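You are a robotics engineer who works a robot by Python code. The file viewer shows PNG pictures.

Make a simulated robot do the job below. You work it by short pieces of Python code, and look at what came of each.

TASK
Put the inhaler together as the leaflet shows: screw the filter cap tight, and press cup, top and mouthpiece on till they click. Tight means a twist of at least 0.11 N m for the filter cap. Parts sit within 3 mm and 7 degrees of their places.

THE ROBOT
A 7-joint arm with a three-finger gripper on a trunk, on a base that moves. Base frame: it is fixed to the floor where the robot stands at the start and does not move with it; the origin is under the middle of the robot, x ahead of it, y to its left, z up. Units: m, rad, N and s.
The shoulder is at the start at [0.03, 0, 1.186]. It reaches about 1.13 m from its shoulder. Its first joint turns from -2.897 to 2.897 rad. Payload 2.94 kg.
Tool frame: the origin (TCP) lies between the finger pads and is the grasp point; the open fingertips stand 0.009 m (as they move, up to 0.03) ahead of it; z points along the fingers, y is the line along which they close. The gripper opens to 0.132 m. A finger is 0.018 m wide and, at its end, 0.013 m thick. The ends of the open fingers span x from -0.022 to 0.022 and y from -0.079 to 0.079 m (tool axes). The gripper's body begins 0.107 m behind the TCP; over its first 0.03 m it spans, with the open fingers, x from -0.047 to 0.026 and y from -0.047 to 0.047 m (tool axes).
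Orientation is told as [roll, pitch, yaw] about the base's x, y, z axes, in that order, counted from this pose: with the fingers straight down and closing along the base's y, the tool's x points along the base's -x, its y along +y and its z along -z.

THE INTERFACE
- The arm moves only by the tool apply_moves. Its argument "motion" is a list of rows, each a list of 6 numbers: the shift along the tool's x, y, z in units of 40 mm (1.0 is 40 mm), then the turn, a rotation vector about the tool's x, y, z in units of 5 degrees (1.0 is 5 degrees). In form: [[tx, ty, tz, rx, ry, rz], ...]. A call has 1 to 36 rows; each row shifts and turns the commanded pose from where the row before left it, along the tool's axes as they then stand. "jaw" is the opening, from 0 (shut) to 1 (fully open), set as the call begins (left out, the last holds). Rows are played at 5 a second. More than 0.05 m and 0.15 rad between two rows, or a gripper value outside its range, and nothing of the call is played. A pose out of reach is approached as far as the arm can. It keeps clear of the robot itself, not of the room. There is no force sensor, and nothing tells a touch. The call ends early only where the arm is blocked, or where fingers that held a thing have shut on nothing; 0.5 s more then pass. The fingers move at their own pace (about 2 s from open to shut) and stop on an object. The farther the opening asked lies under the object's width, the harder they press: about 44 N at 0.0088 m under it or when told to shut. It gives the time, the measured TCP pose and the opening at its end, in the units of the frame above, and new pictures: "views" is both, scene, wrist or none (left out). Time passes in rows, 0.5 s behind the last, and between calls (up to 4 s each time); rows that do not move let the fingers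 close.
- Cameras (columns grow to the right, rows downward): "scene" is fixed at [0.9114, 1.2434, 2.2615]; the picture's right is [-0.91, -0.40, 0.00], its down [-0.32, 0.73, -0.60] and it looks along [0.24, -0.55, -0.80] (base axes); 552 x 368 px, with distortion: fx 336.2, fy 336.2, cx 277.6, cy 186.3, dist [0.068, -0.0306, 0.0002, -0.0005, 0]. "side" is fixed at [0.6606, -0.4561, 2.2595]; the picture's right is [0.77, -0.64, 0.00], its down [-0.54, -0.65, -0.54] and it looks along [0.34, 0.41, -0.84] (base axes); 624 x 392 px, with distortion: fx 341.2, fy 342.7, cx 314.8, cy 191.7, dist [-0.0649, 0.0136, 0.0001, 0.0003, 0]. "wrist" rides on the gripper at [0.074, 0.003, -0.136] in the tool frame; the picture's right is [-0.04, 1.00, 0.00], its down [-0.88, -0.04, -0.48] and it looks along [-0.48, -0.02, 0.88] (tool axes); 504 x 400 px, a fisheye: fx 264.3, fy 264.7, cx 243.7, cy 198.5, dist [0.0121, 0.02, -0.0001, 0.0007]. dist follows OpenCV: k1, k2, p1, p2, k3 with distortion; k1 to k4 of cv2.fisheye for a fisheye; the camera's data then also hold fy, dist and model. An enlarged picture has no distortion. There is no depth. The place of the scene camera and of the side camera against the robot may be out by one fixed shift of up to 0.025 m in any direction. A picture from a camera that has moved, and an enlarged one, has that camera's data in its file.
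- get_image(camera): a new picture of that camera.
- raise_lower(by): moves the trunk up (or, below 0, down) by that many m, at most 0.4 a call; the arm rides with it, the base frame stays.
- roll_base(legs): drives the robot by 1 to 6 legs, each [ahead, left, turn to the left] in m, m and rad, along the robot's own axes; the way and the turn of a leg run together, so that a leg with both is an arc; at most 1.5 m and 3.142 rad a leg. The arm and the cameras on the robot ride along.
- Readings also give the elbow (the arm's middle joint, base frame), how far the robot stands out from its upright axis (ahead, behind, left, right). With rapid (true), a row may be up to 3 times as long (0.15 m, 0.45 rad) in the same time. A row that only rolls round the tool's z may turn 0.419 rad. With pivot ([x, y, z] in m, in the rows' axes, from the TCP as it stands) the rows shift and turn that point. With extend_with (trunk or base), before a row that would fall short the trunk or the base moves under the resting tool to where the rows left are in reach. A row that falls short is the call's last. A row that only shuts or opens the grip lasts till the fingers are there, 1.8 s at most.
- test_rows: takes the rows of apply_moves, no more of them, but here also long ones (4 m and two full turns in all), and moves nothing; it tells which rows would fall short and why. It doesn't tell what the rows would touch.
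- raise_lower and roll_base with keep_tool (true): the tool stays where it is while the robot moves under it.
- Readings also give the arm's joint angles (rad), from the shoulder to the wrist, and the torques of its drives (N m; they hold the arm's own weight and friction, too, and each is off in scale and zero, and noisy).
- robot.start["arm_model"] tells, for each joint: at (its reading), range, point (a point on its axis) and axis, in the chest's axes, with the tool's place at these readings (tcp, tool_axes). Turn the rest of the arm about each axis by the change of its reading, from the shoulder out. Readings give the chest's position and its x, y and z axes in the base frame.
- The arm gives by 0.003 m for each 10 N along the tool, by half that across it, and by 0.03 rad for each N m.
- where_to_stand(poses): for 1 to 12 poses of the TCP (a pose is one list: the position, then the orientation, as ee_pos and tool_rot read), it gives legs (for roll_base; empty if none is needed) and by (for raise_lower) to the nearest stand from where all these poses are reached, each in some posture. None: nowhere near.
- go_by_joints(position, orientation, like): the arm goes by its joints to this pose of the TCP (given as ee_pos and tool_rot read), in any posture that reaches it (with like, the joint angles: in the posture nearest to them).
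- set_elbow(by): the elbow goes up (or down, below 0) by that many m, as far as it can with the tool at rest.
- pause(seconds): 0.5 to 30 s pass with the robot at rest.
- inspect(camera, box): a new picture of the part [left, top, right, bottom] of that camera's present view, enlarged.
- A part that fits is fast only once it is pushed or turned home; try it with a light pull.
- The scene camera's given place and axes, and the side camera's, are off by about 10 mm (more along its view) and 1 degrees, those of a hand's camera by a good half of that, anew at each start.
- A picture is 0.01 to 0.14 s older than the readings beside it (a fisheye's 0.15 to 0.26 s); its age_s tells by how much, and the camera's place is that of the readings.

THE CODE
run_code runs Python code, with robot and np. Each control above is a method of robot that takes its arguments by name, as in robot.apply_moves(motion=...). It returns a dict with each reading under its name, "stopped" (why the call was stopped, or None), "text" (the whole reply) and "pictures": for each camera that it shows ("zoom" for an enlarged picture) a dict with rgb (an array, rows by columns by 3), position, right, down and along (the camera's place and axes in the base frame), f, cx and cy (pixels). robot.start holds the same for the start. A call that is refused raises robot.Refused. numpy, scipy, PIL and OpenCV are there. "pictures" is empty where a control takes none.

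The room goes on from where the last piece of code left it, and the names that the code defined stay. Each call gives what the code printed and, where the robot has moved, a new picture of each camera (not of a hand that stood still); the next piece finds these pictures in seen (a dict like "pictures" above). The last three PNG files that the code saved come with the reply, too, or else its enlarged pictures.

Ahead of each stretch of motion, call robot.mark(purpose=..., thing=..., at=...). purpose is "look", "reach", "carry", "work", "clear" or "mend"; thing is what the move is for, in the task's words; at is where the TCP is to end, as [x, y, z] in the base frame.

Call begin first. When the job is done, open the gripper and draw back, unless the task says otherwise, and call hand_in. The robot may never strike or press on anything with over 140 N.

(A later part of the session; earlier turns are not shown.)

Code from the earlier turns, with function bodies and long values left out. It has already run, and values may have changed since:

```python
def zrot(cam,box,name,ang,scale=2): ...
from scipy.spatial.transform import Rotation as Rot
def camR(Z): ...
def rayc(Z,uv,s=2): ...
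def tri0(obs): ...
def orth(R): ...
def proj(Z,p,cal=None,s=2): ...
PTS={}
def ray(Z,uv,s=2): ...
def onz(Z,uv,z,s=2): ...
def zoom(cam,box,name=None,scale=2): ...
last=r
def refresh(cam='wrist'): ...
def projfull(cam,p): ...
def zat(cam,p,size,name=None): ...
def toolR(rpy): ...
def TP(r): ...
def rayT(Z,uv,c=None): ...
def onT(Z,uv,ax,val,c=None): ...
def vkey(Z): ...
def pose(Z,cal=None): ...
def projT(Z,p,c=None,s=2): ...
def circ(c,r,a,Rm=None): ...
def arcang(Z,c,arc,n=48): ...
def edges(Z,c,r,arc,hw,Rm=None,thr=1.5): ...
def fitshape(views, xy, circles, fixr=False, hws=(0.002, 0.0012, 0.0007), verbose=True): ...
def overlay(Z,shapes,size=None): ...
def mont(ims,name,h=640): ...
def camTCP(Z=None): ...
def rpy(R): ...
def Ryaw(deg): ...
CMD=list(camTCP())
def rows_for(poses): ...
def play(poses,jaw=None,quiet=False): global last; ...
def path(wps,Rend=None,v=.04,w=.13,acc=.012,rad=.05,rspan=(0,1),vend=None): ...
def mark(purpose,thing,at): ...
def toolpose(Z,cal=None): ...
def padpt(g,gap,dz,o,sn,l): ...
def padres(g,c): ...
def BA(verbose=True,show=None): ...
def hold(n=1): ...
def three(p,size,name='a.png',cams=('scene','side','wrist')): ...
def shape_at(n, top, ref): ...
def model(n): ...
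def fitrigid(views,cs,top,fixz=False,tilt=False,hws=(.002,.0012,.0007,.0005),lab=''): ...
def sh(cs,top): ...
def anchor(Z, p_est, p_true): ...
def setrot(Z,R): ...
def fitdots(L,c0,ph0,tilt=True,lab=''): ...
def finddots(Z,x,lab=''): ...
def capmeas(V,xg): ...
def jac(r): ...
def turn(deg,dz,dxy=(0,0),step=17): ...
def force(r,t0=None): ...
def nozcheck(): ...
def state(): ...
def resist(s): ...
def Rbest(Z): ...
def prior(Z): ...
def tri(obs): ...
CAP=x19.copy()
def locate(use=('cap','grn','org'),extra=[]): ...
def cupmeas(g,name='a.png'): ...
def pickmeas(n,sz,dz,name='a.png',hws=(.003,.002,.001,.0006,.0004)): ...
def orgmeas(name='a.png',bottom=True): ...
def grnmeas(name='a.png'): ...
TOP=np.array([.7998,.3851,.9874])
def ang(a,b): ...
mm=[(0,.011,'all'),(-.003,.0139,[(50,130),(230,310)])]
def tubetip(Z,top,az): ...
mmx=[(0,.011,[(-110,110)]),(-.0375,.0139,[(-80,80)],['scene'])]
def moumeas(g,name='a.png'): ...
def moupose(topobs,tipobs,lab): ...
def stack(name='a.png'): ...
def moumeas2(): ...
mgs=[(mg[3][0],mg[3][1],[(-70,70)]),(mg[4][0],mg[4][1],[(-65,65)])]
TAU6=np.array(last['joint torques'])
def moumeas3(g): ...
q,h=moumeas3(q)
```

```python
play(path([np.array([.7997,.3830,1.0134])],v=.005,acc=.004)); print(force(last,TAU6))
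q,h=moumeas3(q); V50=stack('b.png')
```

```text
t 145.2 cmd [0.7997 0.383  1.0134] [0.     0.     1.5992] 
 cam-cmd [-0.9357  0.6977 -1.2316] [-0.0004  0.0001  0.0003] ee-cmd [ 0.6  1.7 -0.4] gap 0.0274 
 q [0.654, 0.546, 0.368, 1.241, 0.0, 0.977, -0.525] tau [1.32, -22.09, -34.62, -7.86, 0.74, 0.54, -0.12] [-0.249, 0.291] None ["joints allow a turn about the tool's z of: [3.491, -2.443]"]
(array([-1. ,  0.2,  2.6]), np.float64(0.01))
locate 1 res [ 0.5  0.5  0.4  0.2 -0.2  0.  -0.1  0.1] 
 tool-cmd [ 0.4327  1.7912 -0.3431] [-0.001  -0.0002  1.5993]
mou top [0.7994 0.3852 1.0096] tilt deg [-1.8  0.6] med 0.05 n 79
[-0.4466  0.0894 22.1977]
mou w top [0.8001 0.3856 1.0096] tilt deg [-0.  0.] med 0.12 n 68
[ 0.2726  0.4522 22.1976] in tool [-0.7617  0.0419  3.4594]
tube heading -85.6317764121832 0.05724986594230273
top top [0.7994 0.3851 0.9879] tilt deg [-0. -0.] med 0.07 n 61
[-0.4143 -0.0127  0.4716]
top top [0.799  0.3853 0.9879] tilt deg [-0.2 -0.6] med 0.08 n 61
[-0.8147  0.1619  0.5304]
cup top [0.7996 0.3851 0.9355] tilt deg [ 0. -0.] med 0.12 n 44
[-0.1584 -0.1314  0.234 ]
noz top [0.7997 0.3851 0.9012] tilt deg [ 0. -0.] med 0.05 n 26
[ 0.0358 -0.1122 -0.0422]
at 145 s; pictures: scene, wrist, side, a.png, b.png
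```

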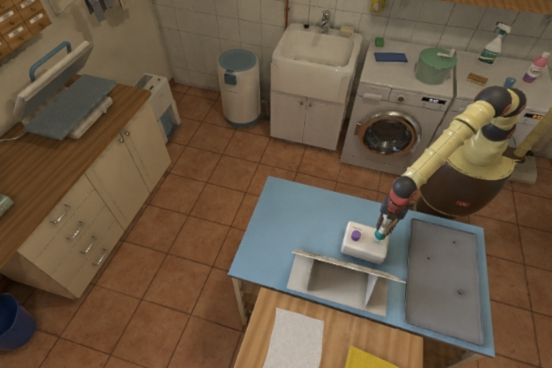

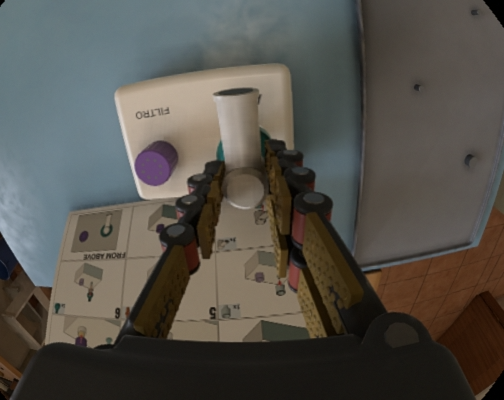

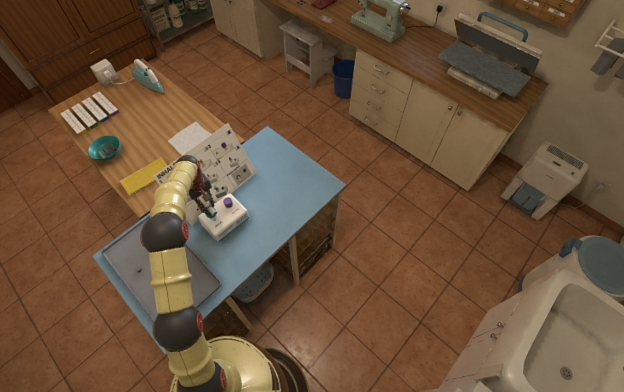

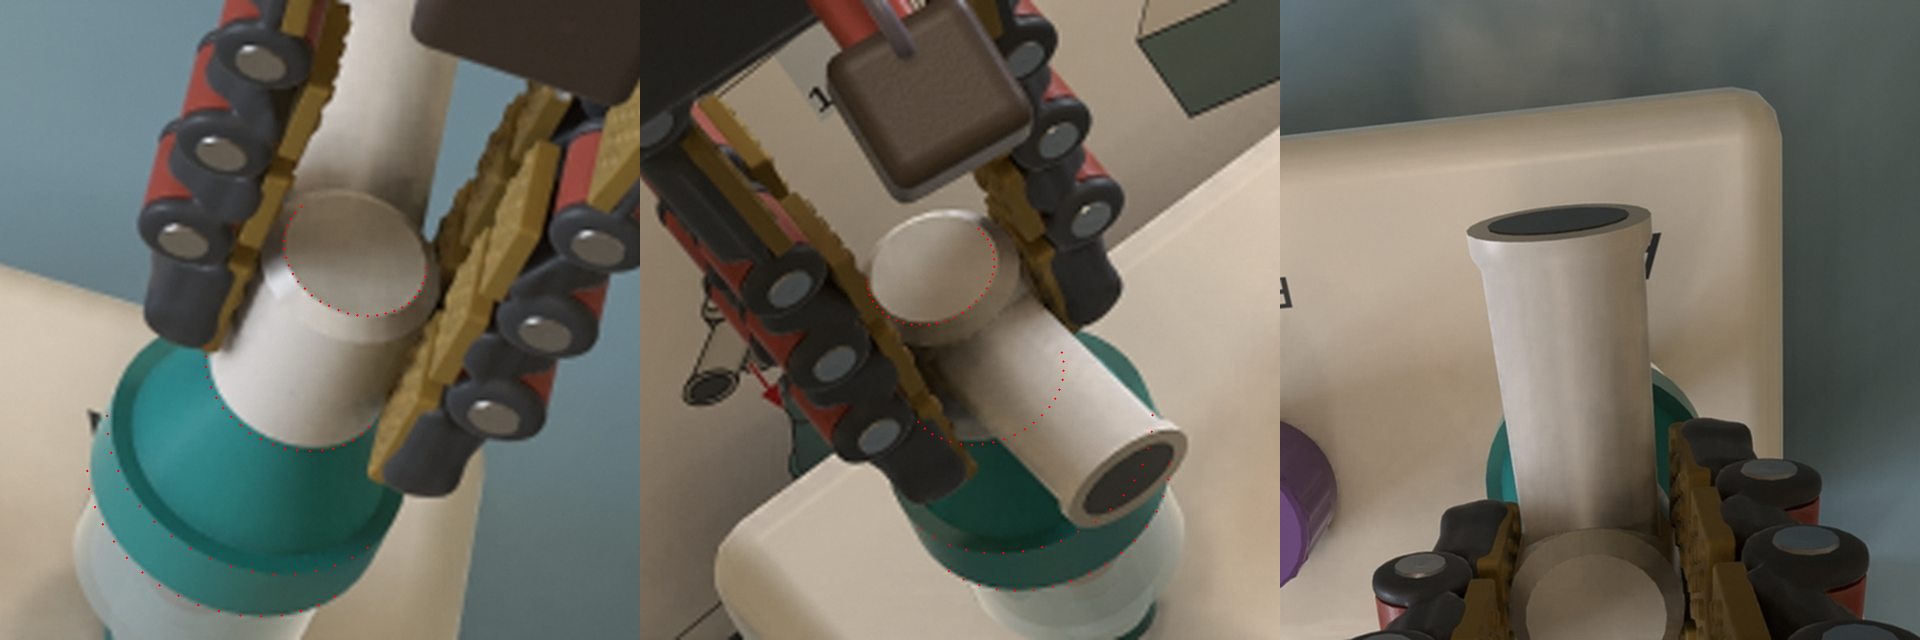

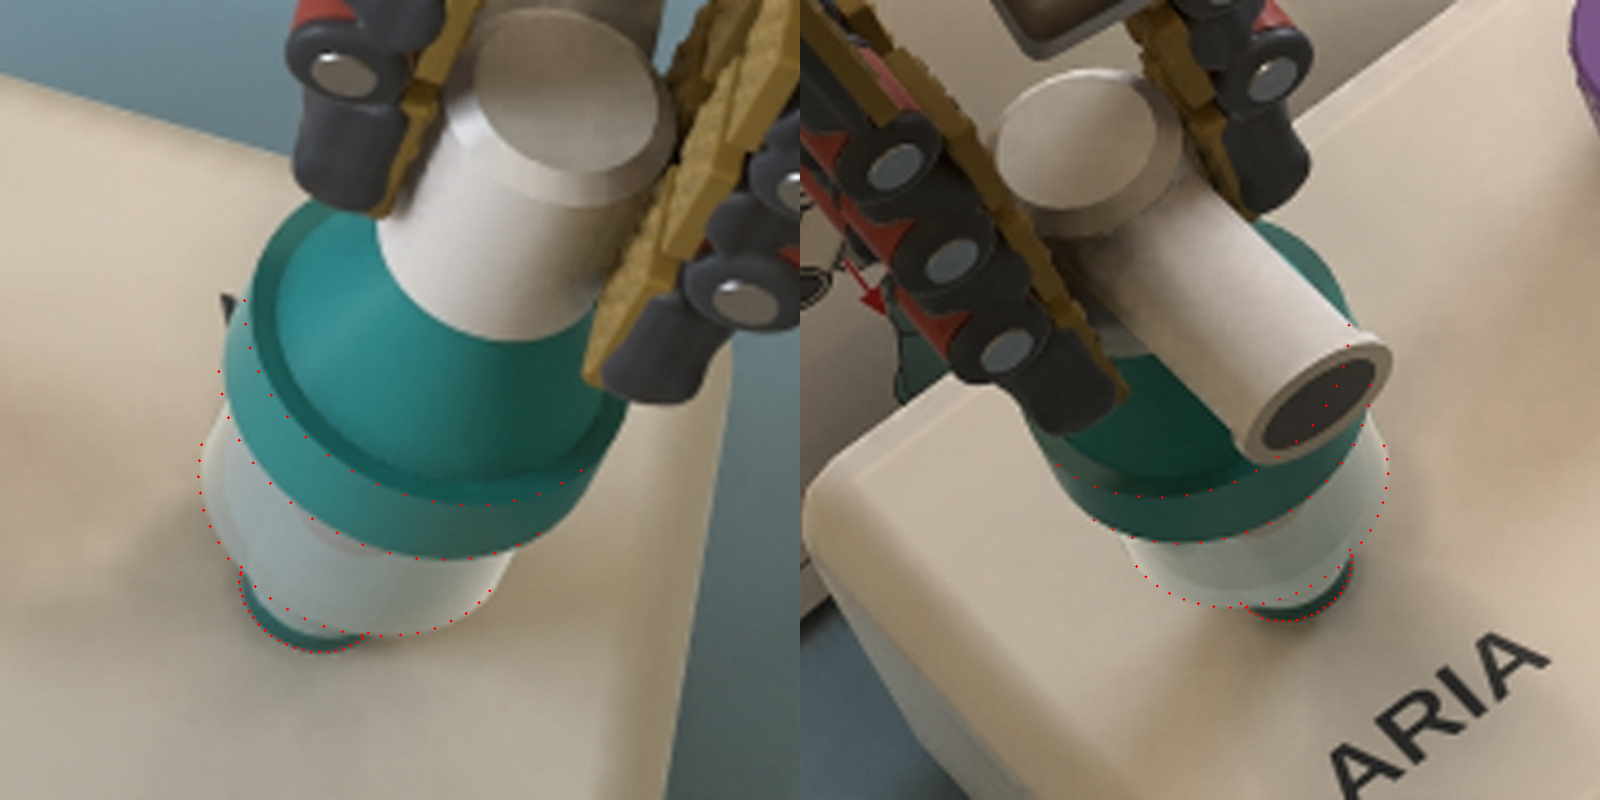

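```python
end=np.array([.66,.25,1.13])
mark('clear','mouthpiece',end)
play(hold(),jaw=.056,quiet=True)
play(path([CMD[0]+[0,0,.11],end],v=.04,rad=.04),jaw=.132)
V51=stack('b.png')
V=three(TOP+[0,0,.005],.11,None,cams=('scene','side'))
q=fitrigid(V,mmx+[(-.003,.0139,[(-70,70)],['scene'])],q,tilt=True,hws=(.002,.001,.0006,.0005),lab='mou'); print((q-TOP)*1000)
V=three(PTS['sock']+[0,0,.005],.065,None,cams=('scene','side')); capmeas(V,CAP)
refresh()
mont([overlay(Z,[]) for Z in three(np.array([.84,.39,.93]),.26,None)],'a.png')
```

```text
t 148.8 cmd [0.66 0.25 1.13] [0.     0.     1.5992] 
 cam-cmd [0.6443 0.3645 2.4247] [ 0.003  -0.0014  0.0006] ee-cmd [1.  1.1 3.2] gap 0.1317 
 q [0.538, 0.021, 0.424, 1.7, 0.002, 0.99, -0.41] tau [2.58, -11.97, -27.37, -7.51, 0.6, 0.39, -0.26] [-0.249, 0.291] None ["joints allow a turn about the tool's z of: [3.316, -2.618]"]
top top [0.7995 0.3851 0.9879] tilt deg [-0. -0.] med 0.07 n 60
[-0.321  -0.0328  0.4618]
top top [0.7992 0.3852 0.9879] tilt deg [-0.2 -0.5] med 0.08 n 60
[-0.6401  0.1184  0.4749]
cup top [0.7996 0.3851 0.9355] tilt deg [0. 0.] med 0.1 n 44
[-0.1714 -0.1274  0.1898]
noz top [0.7997 0.3851 0.9012] tilt deg [ 0. -0.] med 0.06 n 26
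[ 0.0576 -0.1141 -0.0285]
mou top [0.7995 0.3852 1.0096] tilt deg [-1.9  0.6] med 0.06 n 79
[-0.2794  0.0888 22.2304]
[8, 8]
fixed [0.8931 0.4078 0.9169] [  -0.     -0.   -568.47] rms 0.74
 rel sock [ 0.2358  0.2476 19.2915]
at 149 s; pictures: scene, wrist, side, b.png, a.png
```

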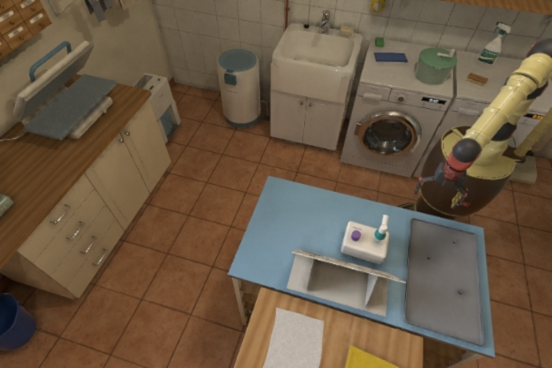

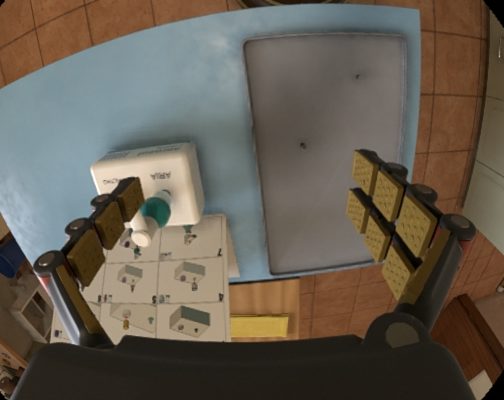

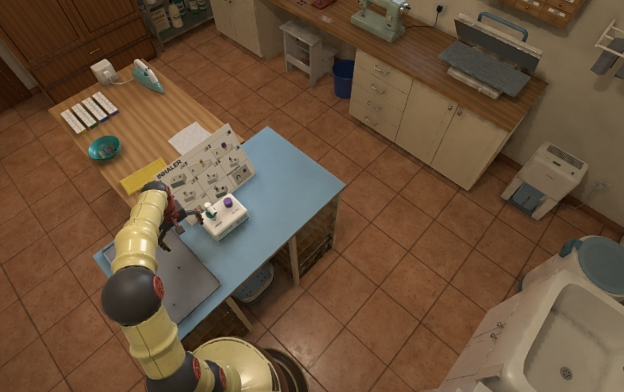

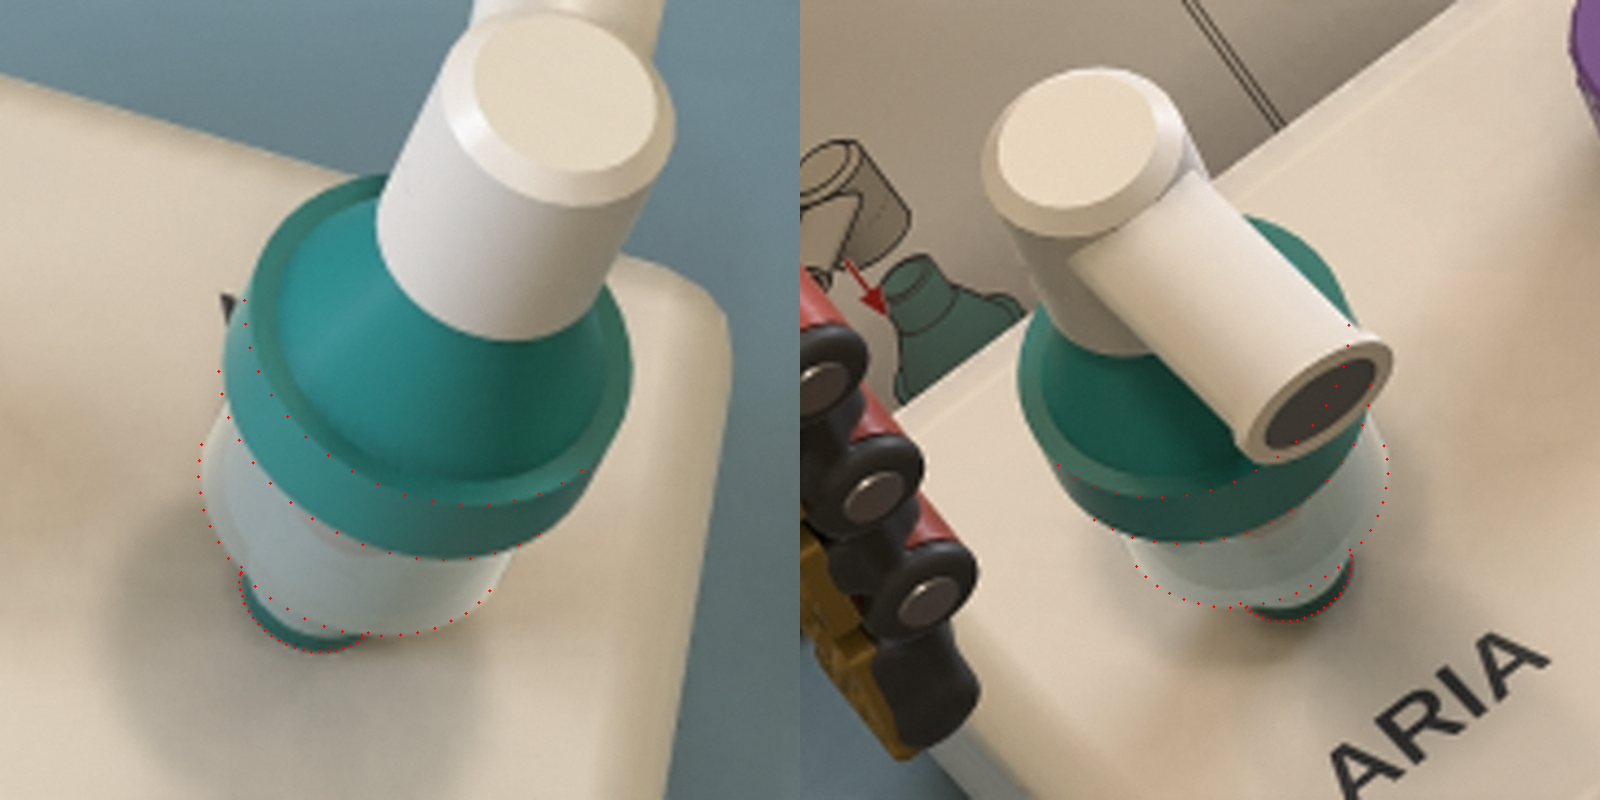

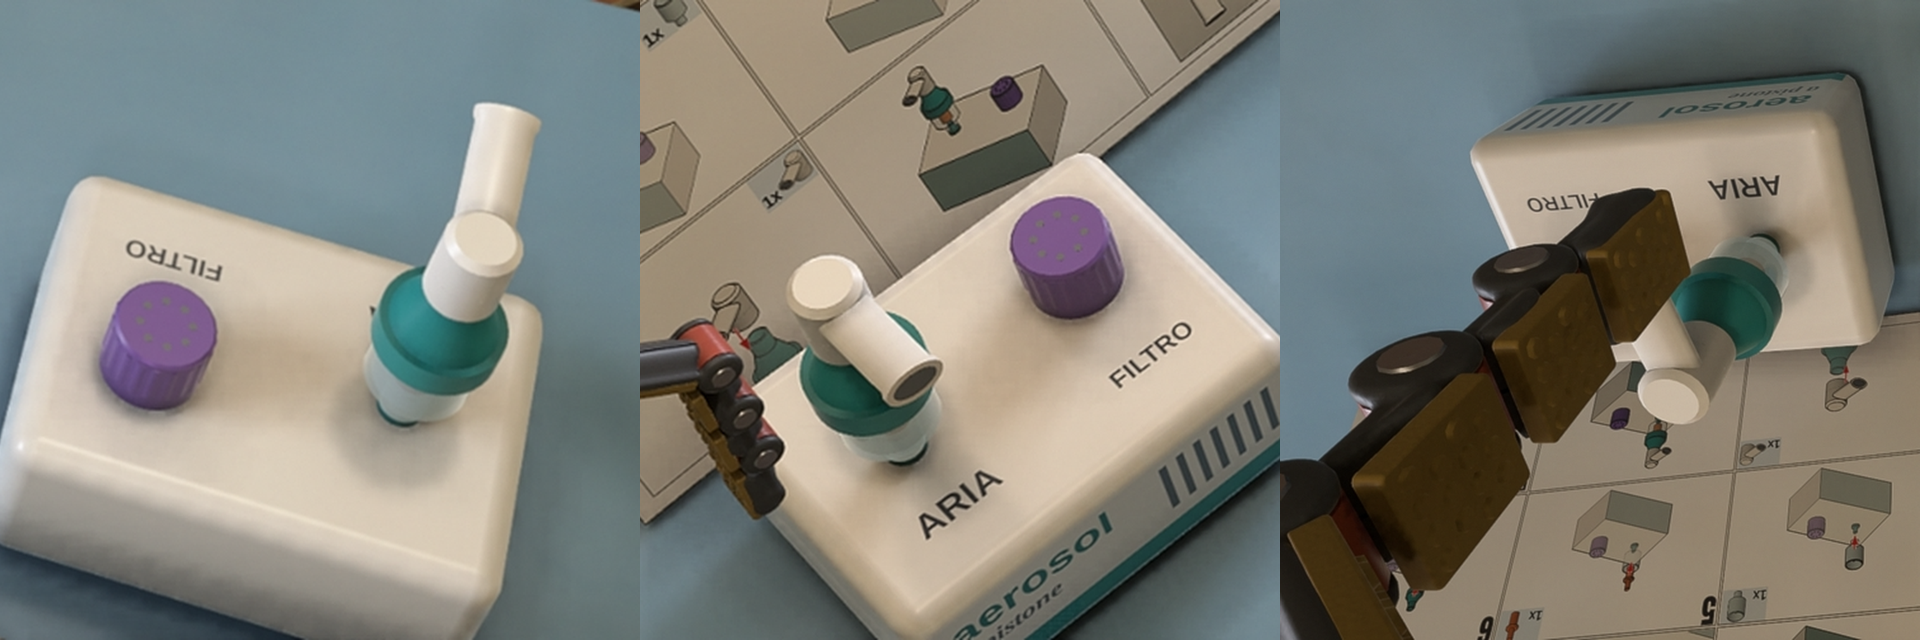

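Request:
hand_in()

```text
Handed in.
```

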